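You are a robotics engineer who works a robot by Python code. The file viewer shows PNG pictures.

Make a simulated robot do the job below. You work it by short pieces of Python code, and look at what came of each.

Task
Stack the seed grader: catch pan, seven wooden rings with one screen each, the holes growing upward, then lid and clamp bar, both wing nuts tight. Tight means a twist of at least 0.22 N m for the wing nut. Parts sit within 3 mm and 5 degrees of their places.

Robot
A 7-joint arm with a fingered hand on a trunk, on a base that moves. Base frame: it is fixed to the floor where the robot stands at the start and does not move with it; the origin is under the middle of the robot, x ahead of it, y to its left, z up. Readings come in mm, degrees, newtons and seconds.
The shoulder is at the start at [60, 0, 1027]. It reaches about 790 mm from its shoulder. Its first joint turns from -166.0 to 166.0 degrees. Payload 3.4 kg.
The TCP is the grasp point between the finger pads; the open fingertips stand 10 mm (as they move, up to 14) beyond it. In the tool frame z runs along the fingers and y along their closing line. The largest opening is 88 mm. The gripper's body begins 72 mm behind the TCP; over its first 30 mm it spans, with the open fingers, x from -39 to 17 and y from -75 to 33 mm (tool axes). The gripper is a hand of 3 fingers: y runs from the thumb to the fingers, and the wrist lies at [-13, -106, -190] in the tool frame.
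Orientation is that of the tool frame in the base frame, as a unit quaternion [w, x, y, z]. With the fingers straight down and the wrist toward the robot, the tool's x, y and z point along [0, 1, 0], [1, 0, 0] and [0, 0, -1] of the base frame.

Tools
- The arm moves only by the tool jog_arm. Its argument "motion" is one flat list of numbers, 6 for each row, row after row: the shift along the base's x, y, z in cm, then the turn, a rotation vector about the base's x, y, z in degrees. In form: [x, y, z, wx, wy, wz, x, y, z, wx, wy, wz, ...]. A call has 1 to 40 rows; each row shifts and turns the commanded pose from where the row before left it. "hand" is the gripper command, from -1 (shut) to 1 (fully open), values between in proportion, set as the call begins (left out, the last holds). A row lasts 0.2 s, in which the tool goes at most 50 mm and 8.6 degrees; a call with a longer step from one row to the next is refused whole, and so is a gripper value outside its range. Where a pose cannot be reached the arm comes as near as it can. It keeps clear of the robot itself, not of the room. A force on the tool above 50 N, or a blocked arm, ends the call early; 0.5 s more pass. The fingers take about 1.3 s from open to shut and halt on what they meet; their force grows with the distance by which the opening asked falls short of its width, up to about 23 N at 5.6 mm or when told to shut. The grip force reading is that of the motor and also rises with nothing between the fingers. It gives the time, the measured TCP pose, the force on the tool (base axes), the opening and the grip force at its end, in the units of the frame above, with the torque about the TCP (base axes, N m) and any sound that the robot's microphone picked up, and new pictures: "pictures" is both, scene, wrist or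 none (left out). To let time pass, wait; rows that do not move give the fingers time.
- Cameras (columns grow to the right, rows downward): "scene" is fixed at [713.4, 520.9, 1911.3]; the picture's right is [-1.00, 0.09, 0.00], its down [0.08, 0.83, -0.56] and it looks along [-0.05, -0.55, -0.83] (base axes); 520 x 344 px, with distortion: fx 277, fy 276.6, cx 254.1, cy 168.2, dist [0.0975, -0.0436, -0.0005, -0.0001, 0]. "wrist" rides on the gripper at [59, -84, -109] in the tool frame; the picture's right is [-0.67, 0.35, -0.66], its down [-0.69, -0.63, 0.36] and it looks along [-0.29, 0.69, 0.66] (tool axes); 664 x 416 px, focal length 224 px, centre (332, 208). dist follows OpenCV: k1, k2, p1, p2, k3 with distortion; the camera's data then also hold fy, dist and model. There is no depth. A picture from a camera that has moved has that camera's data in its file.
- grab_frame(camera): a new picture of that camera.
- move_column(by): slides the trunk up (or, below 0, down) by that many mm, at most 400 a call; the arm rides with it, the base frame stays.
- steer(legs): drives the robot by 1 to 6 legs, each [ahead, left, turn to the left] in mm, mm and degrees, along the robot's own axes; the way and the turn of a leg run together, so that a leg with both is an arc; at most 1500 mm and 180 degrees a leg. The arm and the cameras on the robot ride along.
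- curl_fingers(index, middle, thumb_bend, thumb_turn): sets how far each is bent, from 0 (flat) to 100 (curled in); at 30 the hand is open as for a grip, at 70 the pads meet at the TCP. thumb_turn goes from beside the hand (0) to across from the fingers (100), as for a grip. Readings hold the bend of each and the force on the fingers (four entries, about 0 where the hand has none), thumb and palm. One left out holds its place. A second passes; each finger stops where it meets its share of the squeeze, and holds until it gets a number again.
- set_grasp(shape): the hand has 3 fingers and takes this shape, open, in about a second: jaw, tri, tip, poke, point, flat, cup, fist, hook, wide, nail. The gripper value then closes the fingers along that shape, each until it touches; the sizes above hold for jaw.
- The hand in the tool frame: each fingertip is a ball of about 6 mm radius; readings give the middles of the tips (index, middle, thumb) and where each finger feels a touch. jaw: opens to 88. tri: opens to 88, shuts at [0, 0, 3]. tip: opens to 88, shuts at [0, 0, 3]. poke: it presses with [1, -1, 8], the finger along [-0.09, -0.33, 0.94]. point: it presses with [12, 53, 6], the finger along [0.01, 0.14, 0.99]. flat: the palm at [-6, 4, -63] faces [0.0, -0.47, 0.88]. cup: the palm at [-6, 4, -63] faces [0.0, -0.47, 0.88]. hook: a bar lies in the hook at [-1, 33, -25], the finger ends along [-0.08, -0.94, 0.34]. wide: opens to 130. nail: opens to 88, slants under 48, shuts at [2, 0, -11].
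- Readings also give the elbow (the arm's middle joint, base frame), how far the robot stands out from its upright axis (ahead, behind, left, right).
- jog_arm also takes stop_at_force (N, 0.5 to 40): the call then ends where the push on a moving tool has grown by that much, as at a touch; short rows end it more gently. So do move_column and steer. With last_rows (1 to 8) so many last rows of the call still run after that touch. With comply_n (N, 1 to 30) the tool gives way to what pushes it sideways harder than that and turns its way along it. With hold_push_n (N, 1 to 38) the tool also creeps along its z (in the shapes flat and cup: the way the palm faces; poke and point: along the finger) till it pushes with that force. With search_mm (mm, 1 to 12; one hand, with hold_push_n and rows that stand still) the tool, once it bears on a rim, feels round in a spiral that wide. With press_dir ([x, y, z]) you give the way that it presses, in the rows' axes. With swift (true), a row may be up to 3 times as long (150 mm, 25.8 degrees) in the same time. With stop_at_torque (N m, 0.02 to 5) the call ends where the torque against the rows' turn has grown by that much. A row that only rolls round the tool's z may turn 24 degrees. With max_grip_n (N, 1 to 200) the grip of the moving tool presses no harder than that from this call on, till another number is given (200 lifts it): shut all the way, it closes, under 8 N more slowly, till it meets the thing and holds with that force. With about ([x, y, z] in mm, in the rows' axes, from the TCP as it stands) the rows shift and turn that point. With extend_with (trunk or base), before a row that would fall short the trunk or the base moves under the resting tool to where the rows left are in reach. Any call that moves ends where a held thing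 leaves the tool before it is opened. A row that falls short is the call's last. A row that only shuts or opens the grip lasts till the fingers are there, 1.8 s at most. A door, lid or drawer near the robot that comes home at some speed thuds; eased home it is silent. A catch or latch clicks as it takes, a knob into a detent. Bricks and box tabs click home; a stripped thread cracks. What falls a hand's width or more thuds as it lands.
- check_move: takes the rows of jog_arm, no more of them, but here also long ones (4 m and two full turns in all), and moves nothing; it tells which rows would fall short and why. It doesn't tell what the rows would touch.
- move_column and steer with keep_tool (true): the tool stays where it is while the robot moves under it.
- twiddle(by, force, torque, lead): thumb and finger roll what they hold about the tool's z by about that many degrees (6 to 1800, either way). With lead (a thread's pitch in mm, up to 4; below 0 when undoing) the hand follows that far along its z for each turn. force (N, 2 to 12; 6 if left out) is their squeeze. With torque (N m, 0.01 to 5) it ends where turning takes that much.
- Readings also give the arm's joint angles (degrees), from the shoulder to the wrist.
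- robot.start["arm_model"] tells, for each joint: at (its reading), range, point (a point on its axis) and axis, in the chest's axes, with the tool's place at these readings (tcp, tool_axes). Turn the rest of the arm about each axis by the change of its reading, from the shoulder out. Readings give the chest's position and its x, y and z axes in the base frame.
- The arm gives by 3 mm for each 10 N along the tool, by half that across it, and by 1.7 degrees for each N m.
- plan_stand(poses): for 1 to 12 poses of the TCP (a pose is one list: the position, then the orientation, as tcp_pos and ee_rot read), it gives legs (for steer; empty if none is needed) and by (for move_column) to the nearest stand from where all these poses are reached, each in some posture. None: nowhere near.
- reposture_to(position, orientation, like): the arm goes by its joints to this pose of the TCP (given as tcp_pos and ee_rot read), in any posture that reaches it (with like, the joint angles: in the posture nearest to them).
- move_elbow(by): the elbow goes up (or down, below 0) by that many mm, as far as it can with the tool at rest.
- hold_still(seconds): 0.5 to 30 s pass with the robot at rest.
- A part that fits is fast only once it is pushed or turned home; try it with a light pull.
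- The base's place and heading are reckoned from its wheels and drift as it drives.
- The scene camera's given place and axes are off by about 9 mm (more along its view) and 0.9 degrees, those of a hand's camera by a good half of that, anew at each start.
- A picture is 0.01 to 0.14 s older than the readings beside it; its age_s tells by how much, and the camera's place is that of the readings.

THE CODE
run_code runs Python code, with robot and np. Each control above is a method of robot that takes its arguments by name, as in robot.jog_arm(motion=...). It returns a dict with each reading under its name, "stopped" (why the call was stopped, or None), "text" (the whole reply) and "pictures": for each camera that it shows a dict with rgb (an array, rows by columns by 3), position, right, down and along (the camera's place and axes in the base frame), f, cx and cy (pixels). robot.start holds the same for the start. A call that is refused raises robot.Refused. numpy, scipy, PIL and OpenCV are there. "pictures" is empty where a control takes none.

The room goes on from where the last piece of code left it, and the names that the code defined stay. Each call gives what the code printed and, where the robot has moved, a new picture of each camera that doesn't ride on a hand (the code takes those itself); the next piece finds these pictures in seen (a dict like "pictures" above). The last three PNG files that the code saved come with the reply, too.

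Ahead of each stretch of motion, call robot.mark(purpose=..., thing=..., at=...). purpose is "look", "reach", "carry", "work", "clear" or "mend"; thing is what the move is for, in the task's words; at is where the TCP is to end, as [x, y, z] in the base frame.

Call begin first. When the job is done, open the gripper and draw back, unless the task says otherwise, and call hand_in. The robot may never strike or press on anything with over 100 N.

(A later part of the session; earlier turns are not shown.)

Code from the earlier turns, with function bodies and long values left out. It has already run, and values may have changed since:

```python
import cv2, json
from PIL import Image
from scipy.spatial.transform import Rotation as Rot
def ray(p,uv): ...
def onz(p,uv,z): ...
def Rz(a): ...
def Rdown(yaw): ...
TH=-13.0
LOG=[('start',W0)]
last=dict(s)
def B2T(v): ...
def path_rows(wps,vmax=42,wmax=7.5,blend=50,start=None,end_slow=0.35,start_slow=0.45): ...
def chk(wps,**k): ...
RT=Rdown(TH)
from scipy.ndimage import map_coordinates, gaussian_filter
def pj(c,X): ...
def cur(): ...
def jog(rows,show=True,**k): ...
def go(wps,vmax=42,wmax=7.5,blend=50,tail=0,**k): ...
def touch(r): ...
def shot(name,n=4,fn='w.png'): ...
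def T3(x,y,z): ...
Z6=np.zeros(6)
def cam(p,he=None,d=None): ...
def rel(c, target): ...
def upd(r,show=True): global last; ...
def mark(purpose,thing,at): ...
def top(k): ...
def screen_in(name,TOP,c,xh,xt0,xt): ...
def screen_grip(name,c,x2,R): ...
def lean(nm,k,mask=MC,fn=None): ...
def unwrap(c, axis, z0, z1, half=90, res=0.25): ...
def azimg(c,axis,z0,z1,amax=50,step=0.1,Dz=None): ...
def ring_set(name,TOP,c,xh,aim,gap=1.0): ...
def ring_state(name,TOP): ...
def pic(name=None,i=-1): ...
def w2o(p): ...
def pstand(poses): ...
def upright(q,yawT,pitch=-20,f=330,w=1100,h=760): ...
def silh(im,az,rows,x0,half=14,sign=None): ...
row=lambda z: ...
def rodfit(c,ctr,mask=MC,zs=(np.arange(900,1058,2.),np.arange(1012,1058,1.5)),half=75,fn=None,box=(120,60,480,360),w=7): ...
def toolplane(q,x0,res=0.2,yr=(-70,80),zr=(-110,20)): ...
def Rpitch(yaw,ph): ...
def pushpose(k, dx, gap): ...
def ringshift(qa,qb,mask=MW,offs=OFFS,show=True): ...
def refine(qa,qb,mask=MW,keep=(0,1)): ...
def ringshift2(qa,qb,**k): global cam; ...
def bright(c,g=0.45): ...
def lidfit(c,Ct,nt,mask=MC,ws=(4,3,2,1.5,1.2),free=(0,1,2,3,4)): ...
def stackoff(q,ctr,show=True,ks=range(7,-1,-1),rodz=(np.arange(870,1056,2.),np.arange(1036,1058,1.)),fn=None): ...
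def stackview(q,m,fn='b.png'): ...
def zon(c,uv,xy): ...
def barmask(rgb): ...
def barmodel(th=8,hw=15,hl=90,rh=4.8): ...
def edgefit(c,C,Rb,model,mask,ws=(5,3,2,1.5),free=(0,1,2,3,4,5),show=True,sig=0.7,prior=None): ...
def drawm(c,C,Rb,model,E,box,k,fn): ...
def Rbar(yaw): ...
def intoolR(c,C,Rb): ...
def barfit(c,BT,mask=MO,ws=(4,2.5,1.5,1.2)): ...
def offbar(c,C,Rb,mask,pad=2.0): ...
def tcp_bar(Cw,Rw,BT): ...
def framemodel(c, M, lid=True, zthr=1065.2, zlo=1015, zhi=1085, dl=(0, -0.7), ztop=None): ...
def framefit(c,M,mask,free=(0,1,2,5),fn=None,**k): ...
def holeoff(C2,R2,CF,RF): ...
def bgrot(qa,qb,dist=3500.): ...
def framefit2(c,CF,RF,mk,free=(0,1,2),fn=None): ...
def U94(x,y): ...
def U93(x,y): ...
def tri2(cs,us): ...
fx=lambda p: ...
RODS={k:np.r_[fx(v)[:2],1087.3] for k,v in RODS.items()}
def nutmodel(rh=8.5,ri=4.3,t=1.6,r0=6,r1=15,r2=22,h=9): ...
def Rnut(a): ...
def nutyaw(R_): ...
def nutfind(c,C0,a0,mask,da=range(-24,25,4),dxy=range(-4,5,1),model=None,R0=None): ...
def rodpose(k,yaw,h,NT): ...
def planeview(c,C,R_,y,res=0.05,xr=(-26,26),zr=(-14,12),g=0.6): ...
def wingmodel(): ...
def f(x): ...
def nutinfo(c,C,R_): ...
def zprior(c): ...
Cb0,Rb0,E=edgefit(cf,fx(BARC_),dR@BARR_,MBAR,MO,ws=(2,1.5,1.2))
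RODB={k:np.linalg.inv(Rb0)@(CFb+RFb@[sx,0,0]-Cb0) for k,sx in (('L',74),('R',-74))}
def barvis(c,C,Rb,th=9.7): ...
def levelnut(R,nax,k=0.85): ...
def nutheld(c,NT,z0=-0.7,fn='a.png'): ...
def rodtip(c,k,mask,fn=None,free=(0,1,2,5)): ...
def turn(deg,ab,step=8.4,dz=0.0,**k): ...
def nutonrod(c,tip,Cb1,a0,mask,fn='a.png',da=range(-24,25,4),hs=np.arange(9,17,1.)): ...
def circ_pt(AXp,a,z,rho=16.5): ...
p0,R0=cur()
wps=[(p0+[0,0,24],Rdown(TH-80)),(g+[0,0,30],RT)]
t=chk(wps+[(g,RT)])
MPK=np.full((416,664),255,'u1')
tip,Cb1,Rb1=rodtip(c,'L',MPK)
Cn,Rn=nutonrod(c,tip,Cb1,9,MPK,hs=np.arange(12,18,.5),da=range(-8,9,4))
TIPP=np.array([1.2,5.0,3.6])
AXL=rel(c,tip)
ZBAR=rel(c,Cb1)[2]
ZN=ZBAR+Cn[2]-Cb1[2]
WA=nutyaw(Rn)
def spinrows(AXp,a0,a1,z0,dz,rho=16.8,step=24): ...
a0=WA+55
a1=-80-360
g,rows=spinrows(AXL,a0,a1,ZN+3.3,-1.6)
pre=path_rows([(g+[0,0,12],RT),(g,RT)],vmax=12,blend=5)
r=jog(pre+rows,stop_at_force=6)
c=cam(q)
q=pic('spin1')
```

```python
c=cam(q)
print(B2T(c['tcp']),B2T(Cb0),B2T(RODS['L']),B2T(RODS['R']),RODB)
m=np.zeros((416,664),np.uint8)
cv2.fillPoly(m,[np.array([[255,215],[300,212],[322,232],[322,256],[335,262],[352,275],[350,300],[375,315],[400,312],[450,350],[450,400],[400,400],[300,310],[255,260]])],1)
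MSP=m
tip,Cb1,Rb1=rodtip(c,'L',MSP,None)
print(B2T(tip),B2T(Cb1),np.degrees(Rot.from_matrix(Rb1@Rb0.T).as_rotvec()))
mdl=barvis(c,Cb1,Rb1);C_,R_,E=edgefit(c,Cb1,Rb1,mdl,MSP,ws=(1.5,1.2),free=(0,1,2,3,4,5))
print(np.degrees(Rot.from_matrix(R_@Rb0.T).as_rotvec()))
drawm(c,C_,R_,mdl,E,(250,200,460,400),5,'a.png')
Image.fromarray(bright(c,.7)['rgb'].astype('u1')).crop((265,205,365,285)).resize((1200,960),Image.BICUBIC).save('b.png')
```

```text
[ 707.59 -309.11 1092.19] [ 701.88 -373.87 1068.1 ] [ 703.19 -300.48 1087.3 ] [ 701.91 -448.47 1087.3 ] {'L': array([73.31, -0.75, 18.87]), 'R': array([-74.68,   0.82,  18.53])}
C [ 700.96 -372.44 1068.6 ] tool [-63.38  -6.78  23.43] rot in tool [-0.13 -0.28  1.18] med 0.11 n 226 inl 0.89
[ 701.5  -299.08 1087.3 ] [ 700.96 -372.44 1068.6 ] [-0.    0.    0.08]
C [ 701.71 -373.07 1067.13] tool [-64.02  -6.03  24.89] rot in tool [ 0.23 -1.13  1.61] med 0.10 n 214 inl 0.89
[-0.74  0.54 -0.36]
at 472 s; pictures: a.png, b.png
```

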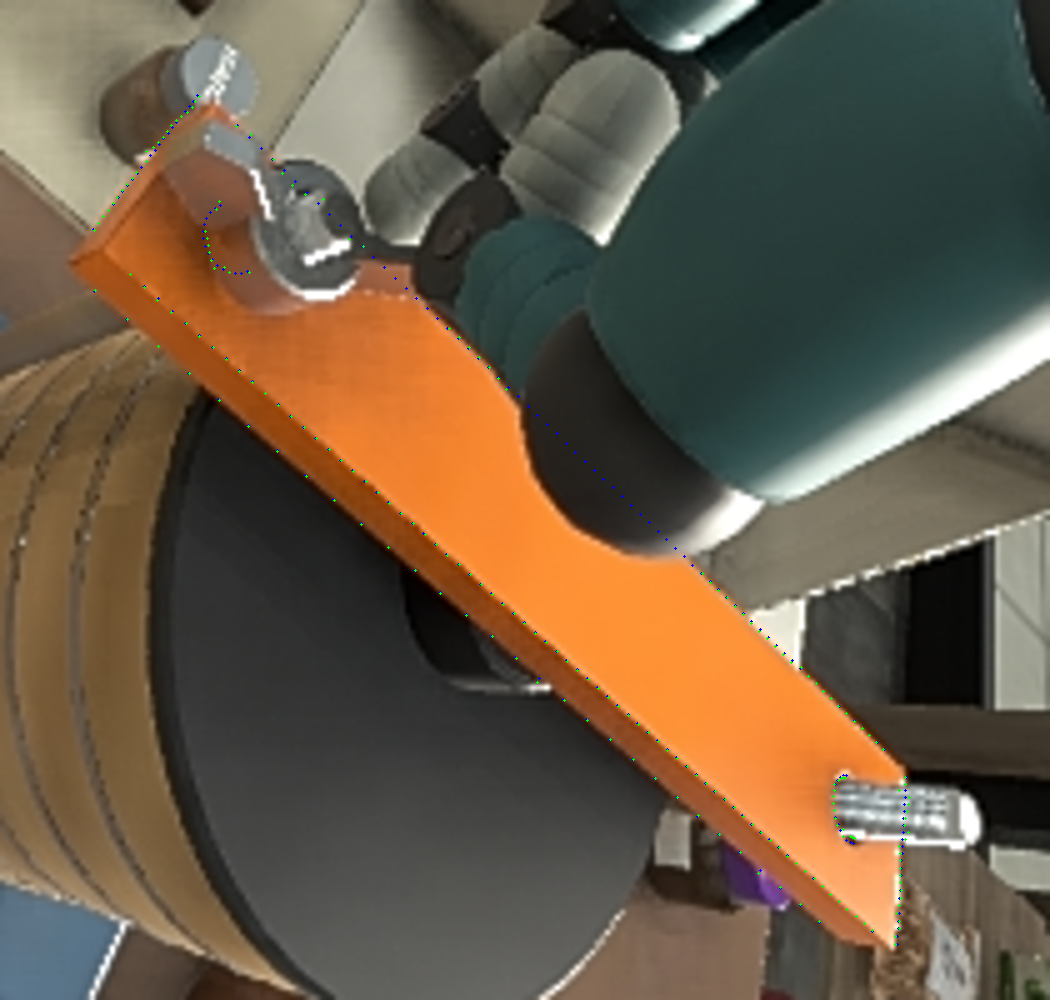

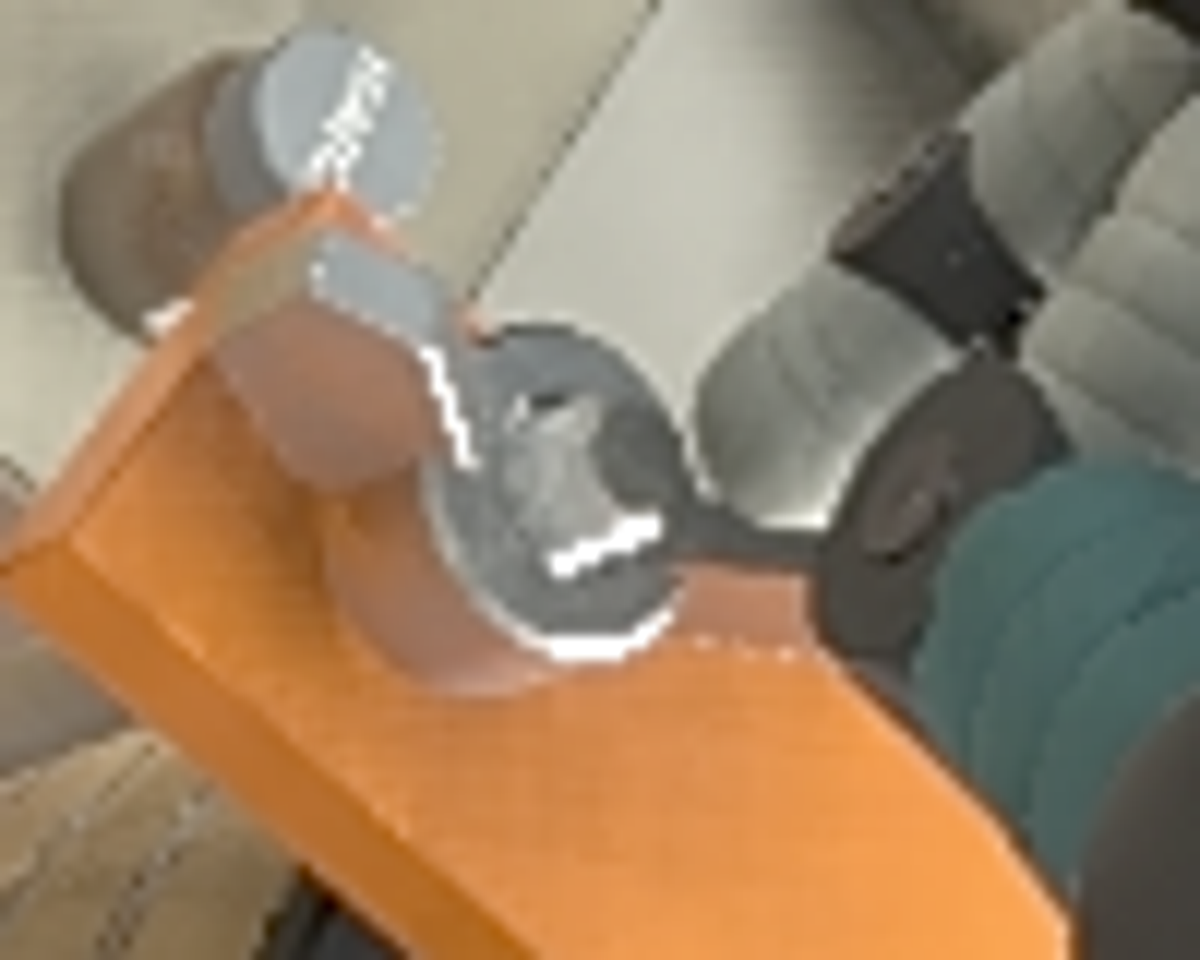

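```python
mm=np.zeros((416,664),np.uint8);cv2.fillPoly(mm,[np.array([[270,215],[300,220],[321,232],[322,247],[332,250],[332,268],[270,275]])],1)
for a0 in (-70,-90):
    C,R_=nutonrod(c,tip,Cb1,a0,mm,fn='a.png' if a0==-70 else 'b.png')
    print(B2T(C))
print('AXL',B2T(AXL),ZN,WA,TIPP)
print('index tip',B2T(c['tcp']+c['R']@[1.9,0.9,1.9]),'touch',B2T(c['tcp']+c['R']@[-2.2,-.6,5.9]))
print(c['R'], RT)
```

```text
nut top over bar 14.36 off [-0.02 -0.03] wings -72.8
[ 701.48 -299.1  1082.95]
nut top over bar 14.36 off [-0.02 -0.03] wings -72.8
[ 701.48 -299.1  1082.95]
AXL [ 701.47 -297.16 1089.16] 1085.4749305332984 13.98106228696385 [1.2 5.  3.6]
index tip [ 708.49 -307.2  1090.3 ] touch [ 706.99 -311.29 1086.29]
[[ 0.22  0.97  0.  ]
 [ 0.97 -0.22  0.  ]
 [ 0.   -0.   -1.  ]] [[ 0.22  0.97  0.  ]
 [ 0.97 -0.22  0.  ]
 [ 0.    0.   -1.  ]]
at 472 s; pictures: a.png, b.png
```

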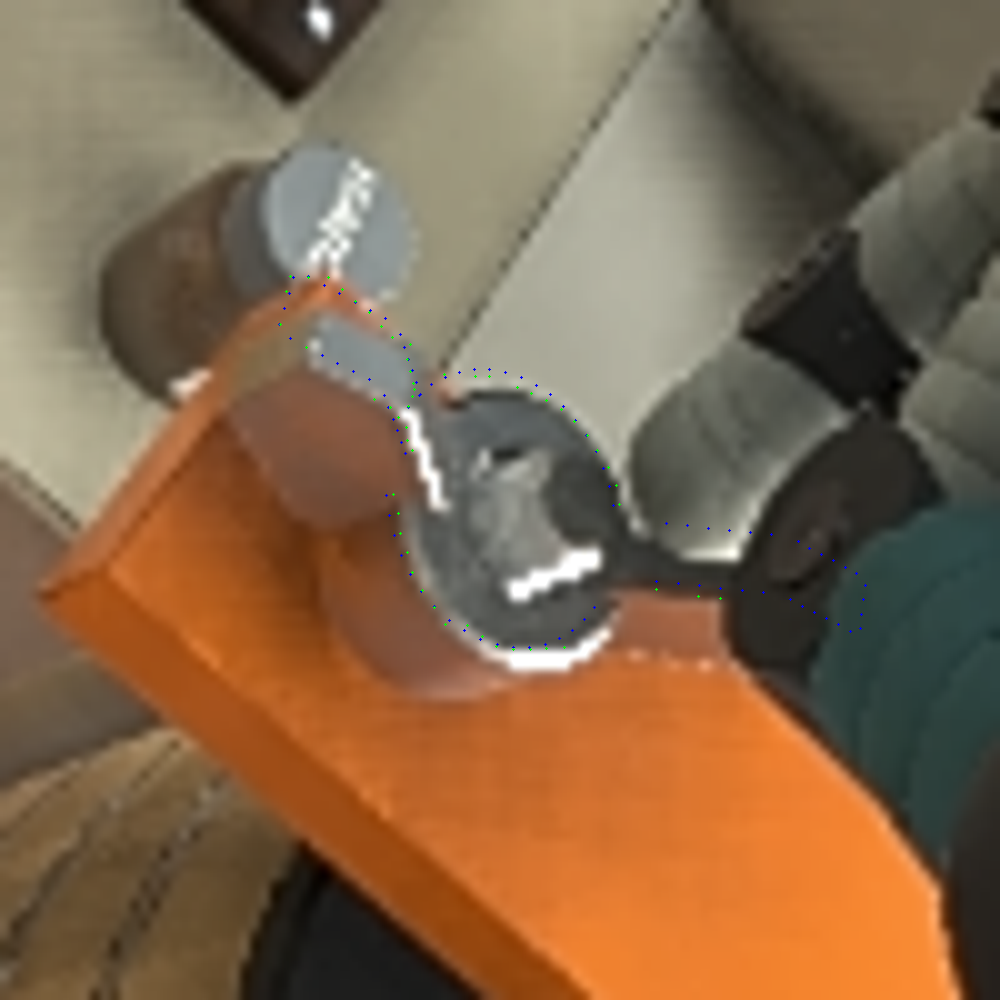

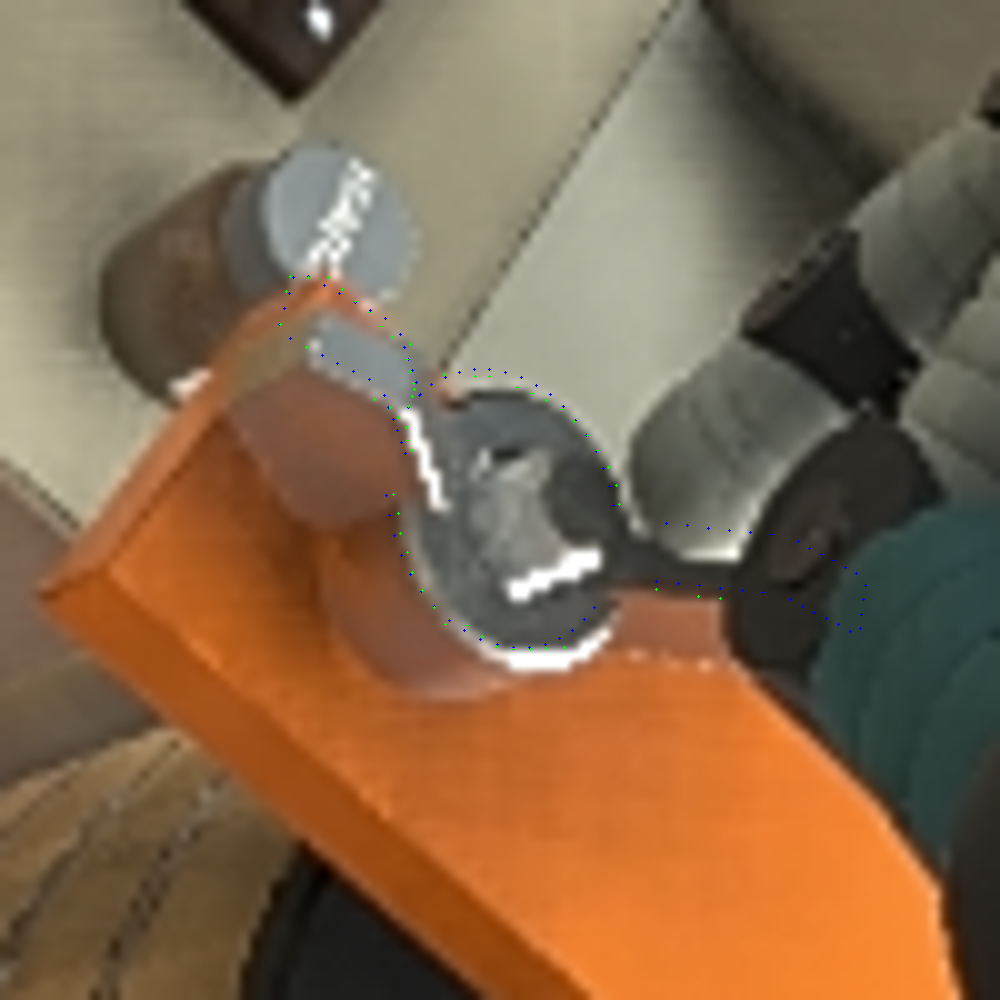

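```python
def z2px(x,y): return np.array([265+x/12-.5,205+y/12-.5])
print('rod tip',B2T(onz(c,z2px(640,457),1087.3)))
for z in (1082,1083,1084): print('hub top',z,B2T(onz(c,z2px(565,490),z)))
mdl=nutmodel(rh=8.8,ri=4.25,t=2.0,r0=6,r1=15.3,r2=22.2,h=9.2);k=np.hypot(mdl[0][:,0],mdl[0][:,1])>5;mdl=(mdl[0][k],mdl[1][k])
for z in (1082,1083):
    C0=onz(c,z2px(565,490),z)
    C,R_,E=edgefit(bright(c,.7),C0,Rnut(-73),mdl,mm,ws=(1.2,1.0),sig=.5,free=(0,1,5));print(nutyaw(R_))
u=pj(c,C).astype(int);drawm(bright(c,.7),C,R_,mdl,E,(u[0]-50,u[1]-50,u[0]+50,u[1]+50),10,'a.png')
print(B2T(c['position']))
```

```text
rod tip [ 702.57 -301.61 1087.3 ]
hub top 1082 [ 701.69 -301.19 1082.  ]
hub top 1083 [ 700.98 -300.75 1083.  ]
hub top 1084 [ 700.26 -300.3  1084.  ]
C [ 701.82 -300.96 1082.  ] tool [ 8.13 -5.75 10.22] rot in tool  med 0.16 n 65 inl 0.86
-72.15135299935177
C [ 701.09 -300.66 1083.  ] tool [ 8.44 -6.47  9.22] rot in tool  med 0.15 n 65 inl 0.86
-72.17575298967107
[ 623.73 -252.83 1191.29]
at 472 s; pictures: a.png
```

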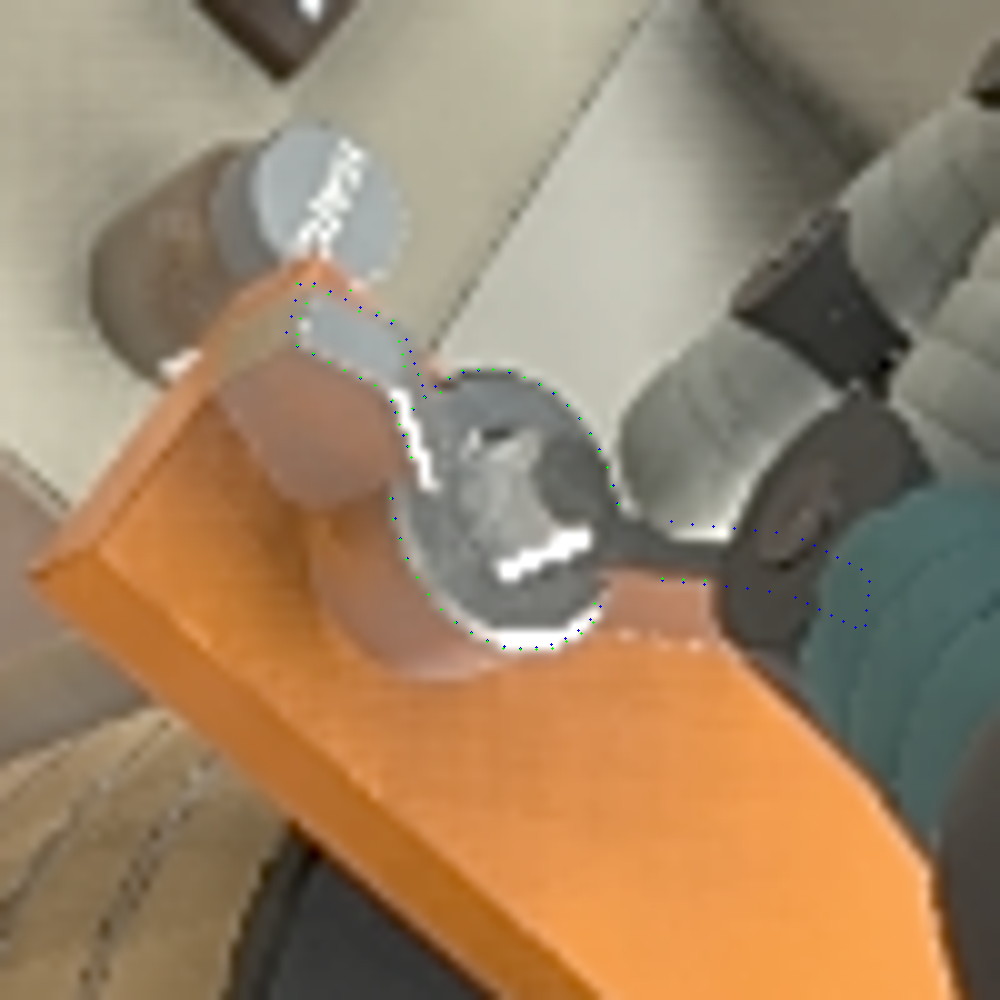

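```python
TIPP=np.array([1.7,1.0,2.0])
AXL=T3(702.2,-301.1,1087.3) if True else None
print(B2T(AXL))
p0,rows=spinrows(AXL,-40,-40-720,1085.3,-2.5,rho=17.3)
mark('work','wing nut',p0+[0,0,-2.5])
pc,_=cur()
pre=[np.r_[((p0+[0,0,3])-pc)/10*[1,1,0],0,0,0],np.r_[0,0,(p0[2]-pc[2])/10,0,0,0]]
print(np.array(pre).round(2),len(rows))
r=jog(pre+rows+[Z6]*2,stop_at_force=6);touch(r);print(r['text'].split('\n')[-1])
q=shot('spin2');c=cam(q)
```

```text
[ 702.2 -301.1 1087.3]
[[ 0.55 -0.62 -0.    0.    0.    0.  ]
 [ 0.    0.   -0.48  0.    0.    0.  ]] 30
t 481.9 tcpT [ 715.7 -313.7 1083.4] F [2.8, -0.4, -1.2] T [0.01, 0.02, -0.02] w 0.0 gf 0.0 stop None []
{'bend': [70.0, 93.0, 100.0, 100.0], 'finger forces': [2.3, 0.1, 0.0, 0.0, 0.1, 0.1], 'fingertips': [[2.4, 1.5, 2.8], [-7.6, -3.3, -39.8], [5.3, -2.8, -34.5]], 'touch': [[-1.7, -2.8, 3.2], None, None]}
chest axes: [[0.9781, -0.2082, -0.0001], [0.2082, 0.9781, -0.0007], [0.0002, 0.0006, 1.0]]
at 482 s; pictures: scene, w.png
```

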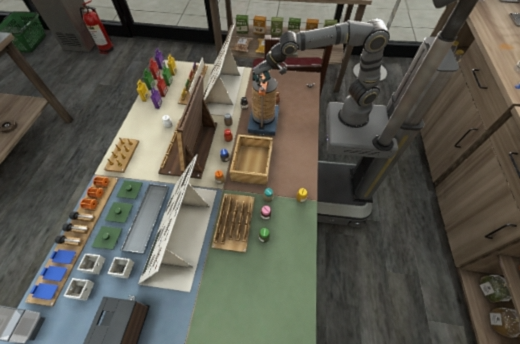

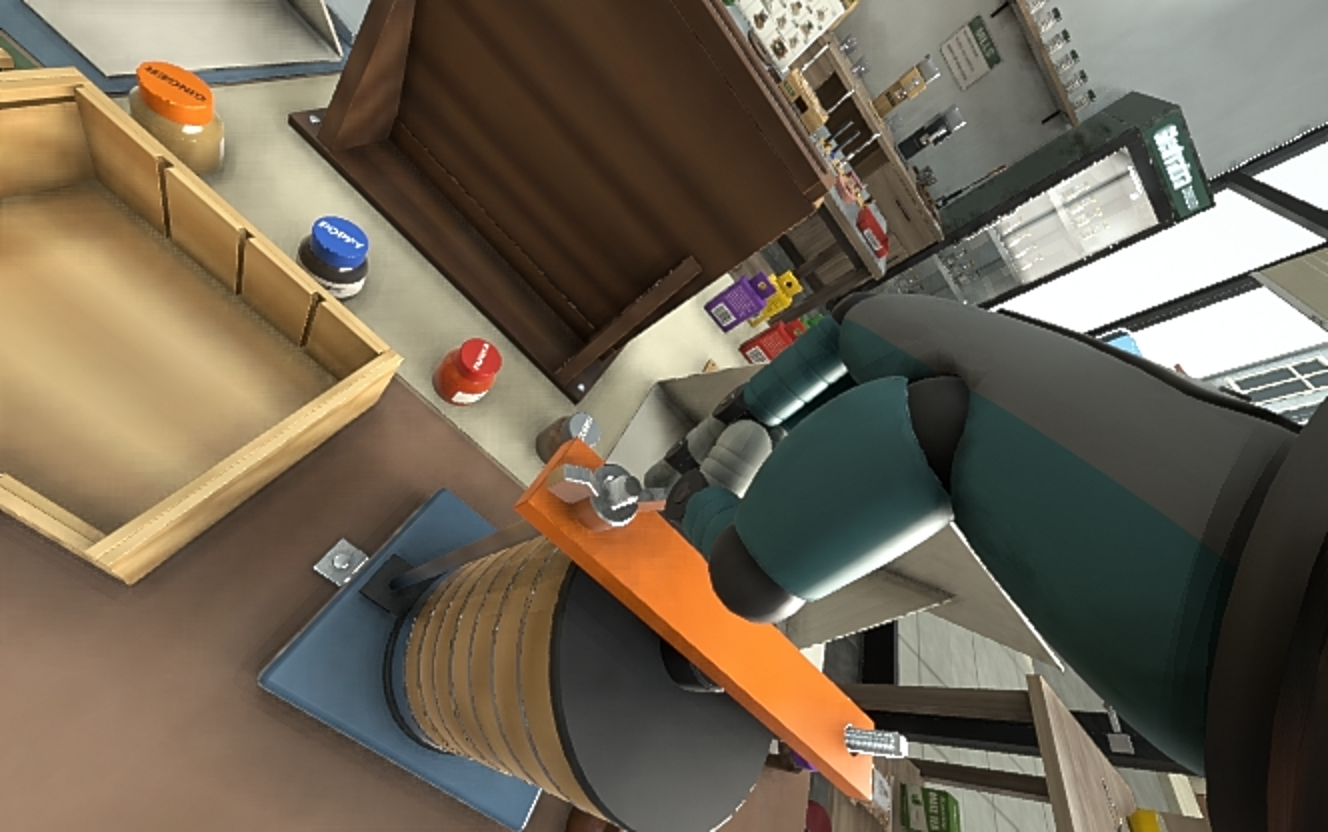

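```python
def hubmodel(prot,rt=3.0):
    mdl=nutmodel(rh=8.8,ri=4.25,t=2.0,r0=6,r1=15.3,r2=22.2,h=9.2);k=np.hypot(mdl[0][:,0],mdl[0][:,1])>5;return (mdl[0][k],mdl[1][k])
m=np.zeros((416,664),np.uint8)
cv2.fillPoly(m,[np.array([[250,215],[300,212],[320,232],[322,256],[335,262],[352,275],[350,300],[375,315],[400,312],[460,350],[460,405],[400,405],[300,320],[250,260]])],1)
tip,Cb1,Rb1=rodtip(c,'L',m,None);print(B2T(tip))
mdl=barvis(c,Cb1,Rb1);C_,R_,E=edgefit(c,Cb1,Rb1,mdl,m,ws=(1.5,1.2),free=(0,1,2,3,4,5));print(np.degrees(Rot.from_matrix(R_@Rb0.T).as_rotvec()))
mm=np.zeros((416,664),np.uint8);cv2.fillPoly(mm,[np.array([[265,215],[300,220],[321,232],[322,243],[332,245],[332,268],[265,275]])],1)
mdl=hubmodel(0)
def nutaxis(c,AX,a0,mask,zs,fn='a.png',da=range(-30,31,3)):
    mdl=hubmodel(0);cb=bright(c,.7);img=gaussian_filter(cb['rgb'],(0.6,0.6,0));G=np.sqrt((np.gradient(img,axis=0)**2+np.gradient(img,axis=1)**2).sum(2))**.5*(mask>0)
    best=[]
    for a in da:
        X=mdl[0]@Rnut(a0+a).T
        for z in zs:
            for dx in (-1,0,1):
                for dy in (-1,0,1):
                    C=np.r_[AX[:2]+[dx,dy],z];u=pj(c,C+X);best.append((map_coordinates(G,[u[:,1],u[:,0]],order=1).mean(),a,z,dx,dy))
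    _,a,z,dx,dy=max(best)
    C,R_,E=edgefit(cb,np.r_[AX[:2]+[dx,dy],z],Rnut(a0+a),mdl,mask,ws=(1.2,1.0),sig=.5,free=(0,1,5),show=False)
    v=C-c['position'];t=np.dot(AX[:2]-c['position'][:2],v[:2])/np.dot(v[:2],v[:2]);C2=c['position']+t*v
    print('hub top on axis',B2T(C2).round(2),'wings %.1f'%nutyaw(R_))
    if fn: u=pj(c,C).astype(int);drawm(cb,C,R_,mdl,E,(u[0]-50,u[1]-50,u[0]+50,u[1]+50),10,fn)
    return C2,R_
C2,R2=nutaxis(c,AXL,-60,mm,np.arange(1076,1084.))
Image.fromarray(bright(c,.7)['rgb'].astype('u1')).crop((265,205,365,285)).resize((1200,960),Image.BICUBIC).save('b.png')
```

```text
C [ 701.   -372.37 1069.06] tool [-58.47 -14.03  15.02] rot in tool [-0.13 -0.27  1.21] med 0.10 n 231 inl 0.87
[ 701.63 -299.02 1087.77]
C [ 701.29 -372.6  1068.46] tool [-58.7  -13.74  15.62] rot in tool [ 0.26 -0.63  1.39] med 0.10 n 219 inl 0.86
[-0.25  0.46 -0.17]
hub top on axis [ 702.35 -300.85 1080.31] wings -58.3
at 482 s; pictures: a.png, b.png
```

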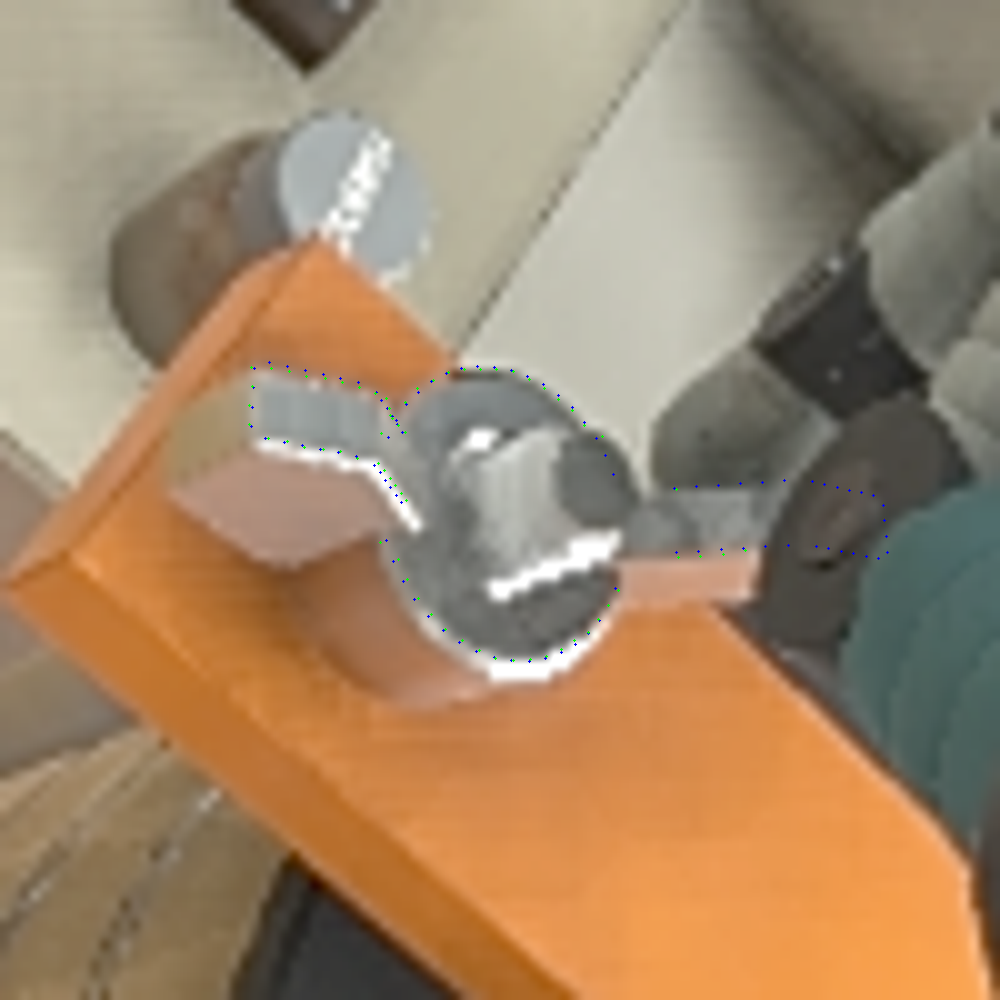

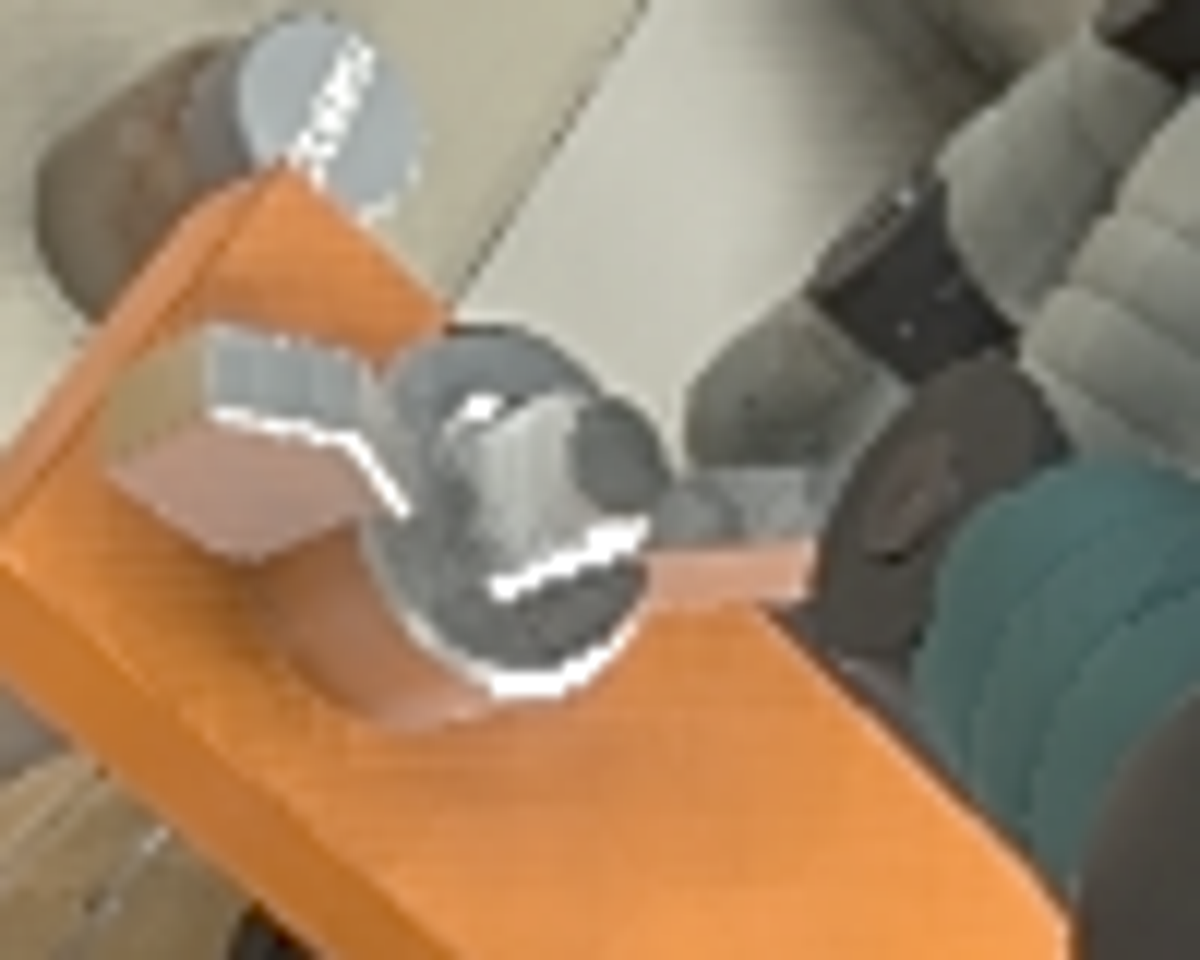

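```python
def onaxis(c,uv,AX):
    v=ray(c,np.array(uv,float));t=np.dot(AX[:2]-c['position'][:2],v[:2])/np.dot(v[:2],v[:2]);return c['position']+t*v
c1=cam(pic('spin1'))
for cc,tp,hb in ((c1,(640,457),None),(c,(620,455),None)):
    T_=onz(cc,z2px(*tp),1087.3);print('tip at 1087.3',B2T(T_))
    m_=mm if cc is c else (lambda m:(cv2.fillPoly(m,[np.array([[270,215],[300,220],[321,232],[322,247],[332,250],[332,268],[270,275]])],1),m)[1])(np.zeros((416,664),np.uint8))
    C2,R2=nutaxis(cc,T_,-60 if cc is c else -72,m_,np.arange(1076,1084.),fn=None)
# right rod: tip and its entry in the bar
Image.fromarray(bright(c,.8)['rgb'].astype('u1')).crop((405,345,465,405)).resize((960,960),Image.BICUBIC).save('b.png')
print(pj(c,RODS['R']),pj(c,Cb1+Rb1@RODB['R']),pj(c,Cb1+Rb1@(RODB['R']*[1,1,0])))
```

```text
tip at 1087.3 [ 702.57 -301.61 1087.3 ]
hub top on axis [ 702.78 -301.26 1080.83] wings -71.9
tip at 1087.3 [ 703.15 -301.71 1087.3 ]
hub top on axis [ 703.28 -301.5  1078.97] wings -58.3
[449.44 370.12] [449.09 371.63] [425.67 368.68]
at 482 s; pictures: b.png
```

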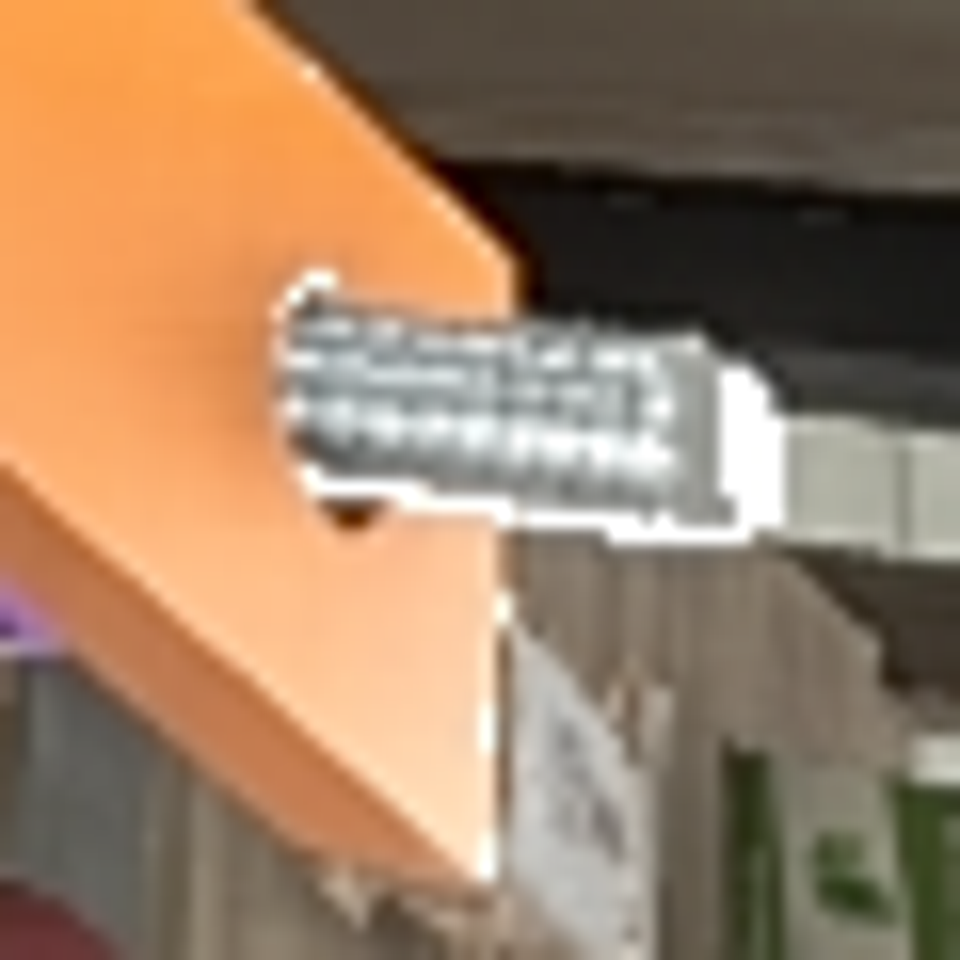

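```python
AXL=T3(702.4,-301.1,1087.3)
p0,rows=spinrows(AXL,-40,-40-330,1082.8,-1.1,rho=17.3)
pc,_=cur();print(B2T(p0),B2T(pc))
rows[0]=rows[0]+np.r_[(p0-pc)/10*[1,1,0],0,0,0]
mark('work','wing nut',p0+sum(r_[:3] for r_ in rows)*10)
r=jog(rows+[Z6]*2,stop_at_force=6);touch(r)
q=shot('spin3');c3=cam(q)
Image.fromarray(bright(c3,.7)['rgb'].astype('u1')).crop((255,205,375,305)).resize((1200,1000),Image.BICUBIC).save('b.png')
```

```text
[ 714.65 -313.92 1084.8 ] [ 714.88 -313.85 1084.31]
t 487.0 tcpT [ 717.7 -304.6 1083.3] F [0.5, 1.4, 0.0] T [0.02, -0.01, 0.05] w 0.0 gf 0.1 stop None []
{'bend': [65.0, 93.0, 100.0, 100.0], 'finger forces': [1.7, 0.1, 0.0, 0.0, 0.0, 0.0], 'fingertips': [[1.1, 6.8, 4.0], [-7.6, -3.3, -39.8], [5.3, -2.8, -34.5]], 'touch': [[-2.3, 3.7, 3.8], None, None]}
at 487 s; pictures: scene, w.png, b.png
```

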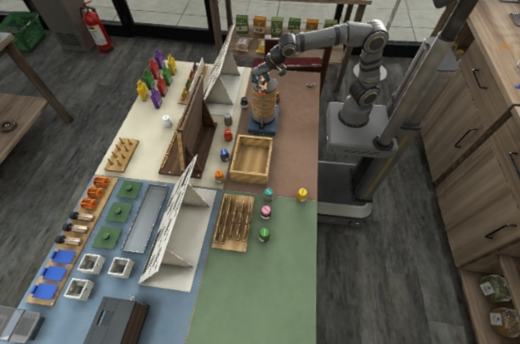

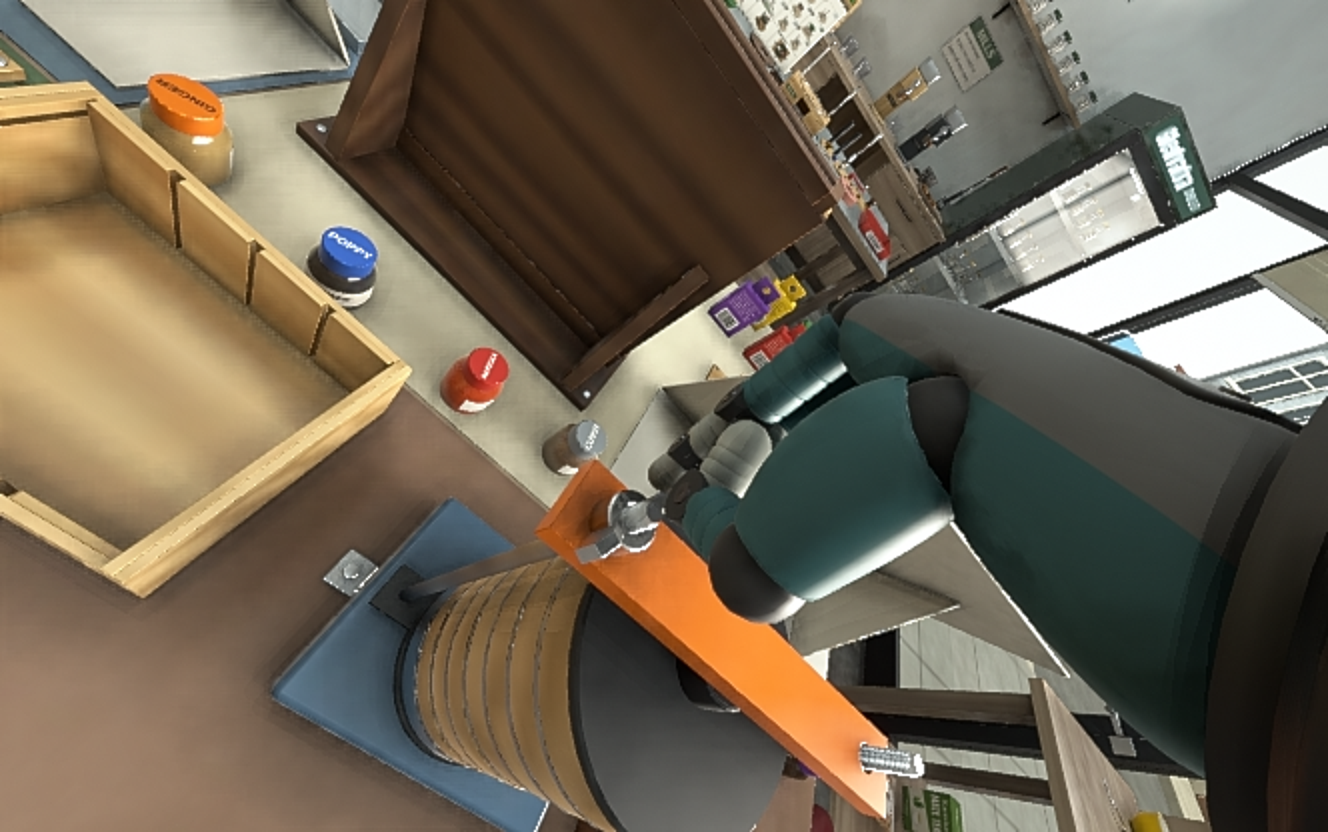

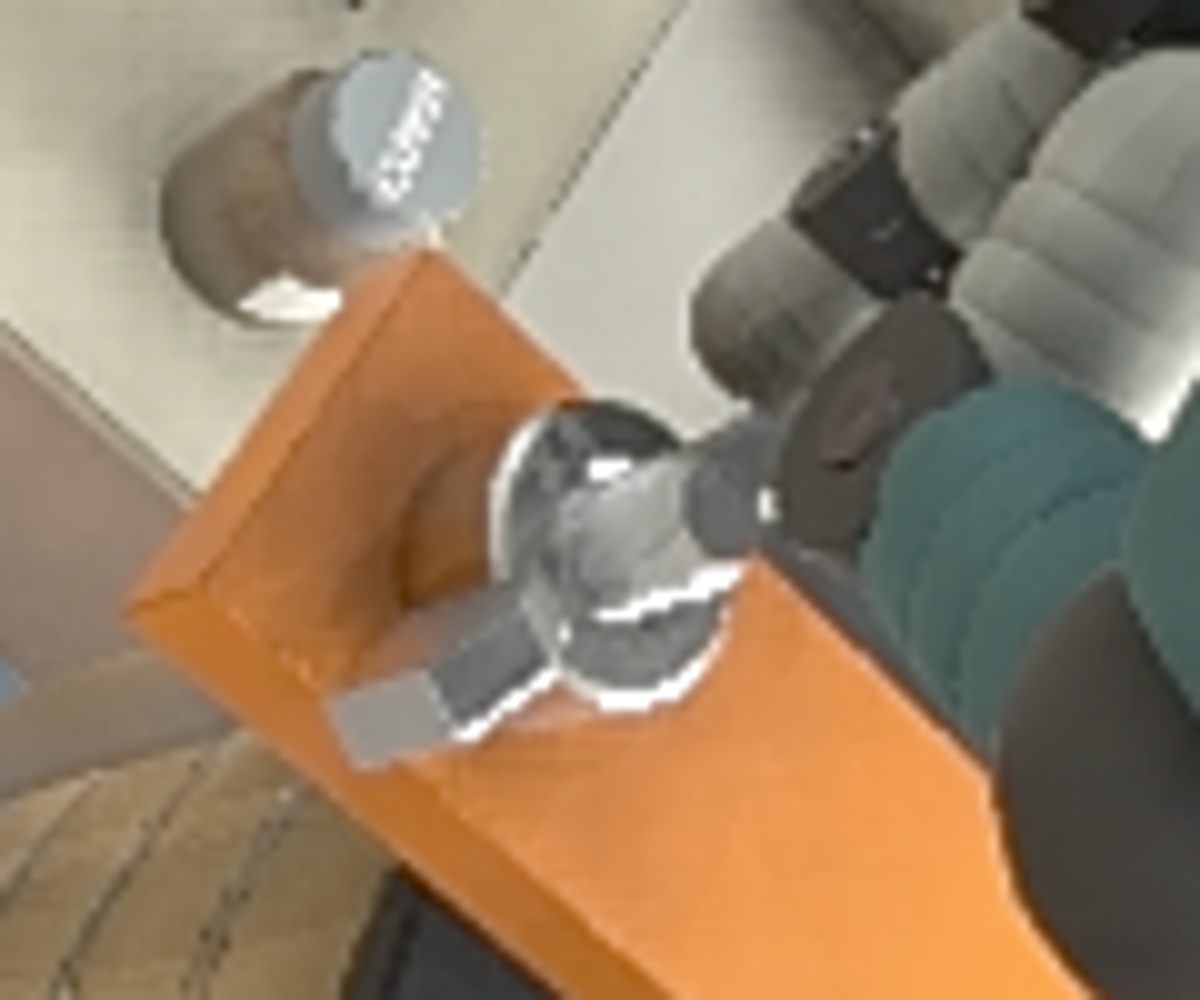

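```python
m=np.zeros((416,664),np.uint8)
cv2.fillPoly(m,[np.array([[260,225],[305,222],[312,240],[296,250],[296,285],[322,280],[335,262],[352,275],[350,300],[375,315],[400,312],[470,350],[470,412],[400,412],[300,320],[260,275]])],1)
tip,Cb1,Rb1=rodtip(c3,'L',m,None);print(B2T(tip))
mdl=barvis(c3,Cb1,Rb1);C_,R_,E=edgefit(c3,Cb1,Rb1,mdl,m,ws=(1.5,1.2),free=(0,1,2,3,4,5));print(np.degrees(Rot.from_matrix(R_@Rb0.T).as_rotvec()), 'slope along bar',np.degrees(R_[2,0]),'across',np.degrees(R_[2,1]))
drawm(c3,C_,R_,mdl,E,(255,210,470,416),5,'a.png')
mm=np.zeros((416,664),np.uint8);cv2.fillPoly(mm,[np.array([[275,235],[320,235],[328,250],[330,290],[275,290]])],1)
T_=onz(c3,np.array([255+72.7-.5,205+50.7-.5]),1087.3);print(B2T(T_))
C2,R2=nutaxis(c3,T_,-15,mm,np.arange(1075,1081.),fn='c.png')
Image.fromarray(bright(c3,.8)['rgb'].astype('u1')).crop((412,352,472,412)).resize((960,960),Image.BICUBIC).save('b.png')
print(pj(c3,RODS['R']),pj(c3,Cb1+Rb1@RODB['R']),pj(c3,Cb1+Rb1@(RODB['R']*[1,1,0])))
```

```text
C [ 702.08 -372.29 1069.47] tool [-66.91 -16.36  13.8 ] rot in tool [-0.13 -0.29  1.24] med 0.10 n 221 inl 0.90
[ 702.7  -298.93 1088.17]
C [ 702.56 -372.78 1068.51] tool [-67.4  -15.88  14.76] rot in tool [ 0.12 -0.82  1.5 ] med 0.09 n 210 inl 0.89
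[-0.46  0.37 -0.24] slope along bar -0.6637450444176345 across -0.14468944749628943
[ 704.7 -302.7 1087.3]
hub top on axis [ 704.86 -302.49 1076.85] wings -24.3
[456.44 380.97] [456.62 380.9 ] [432.68 377.31]
at 487 s; pictures: a.png, c.png, b.png
```

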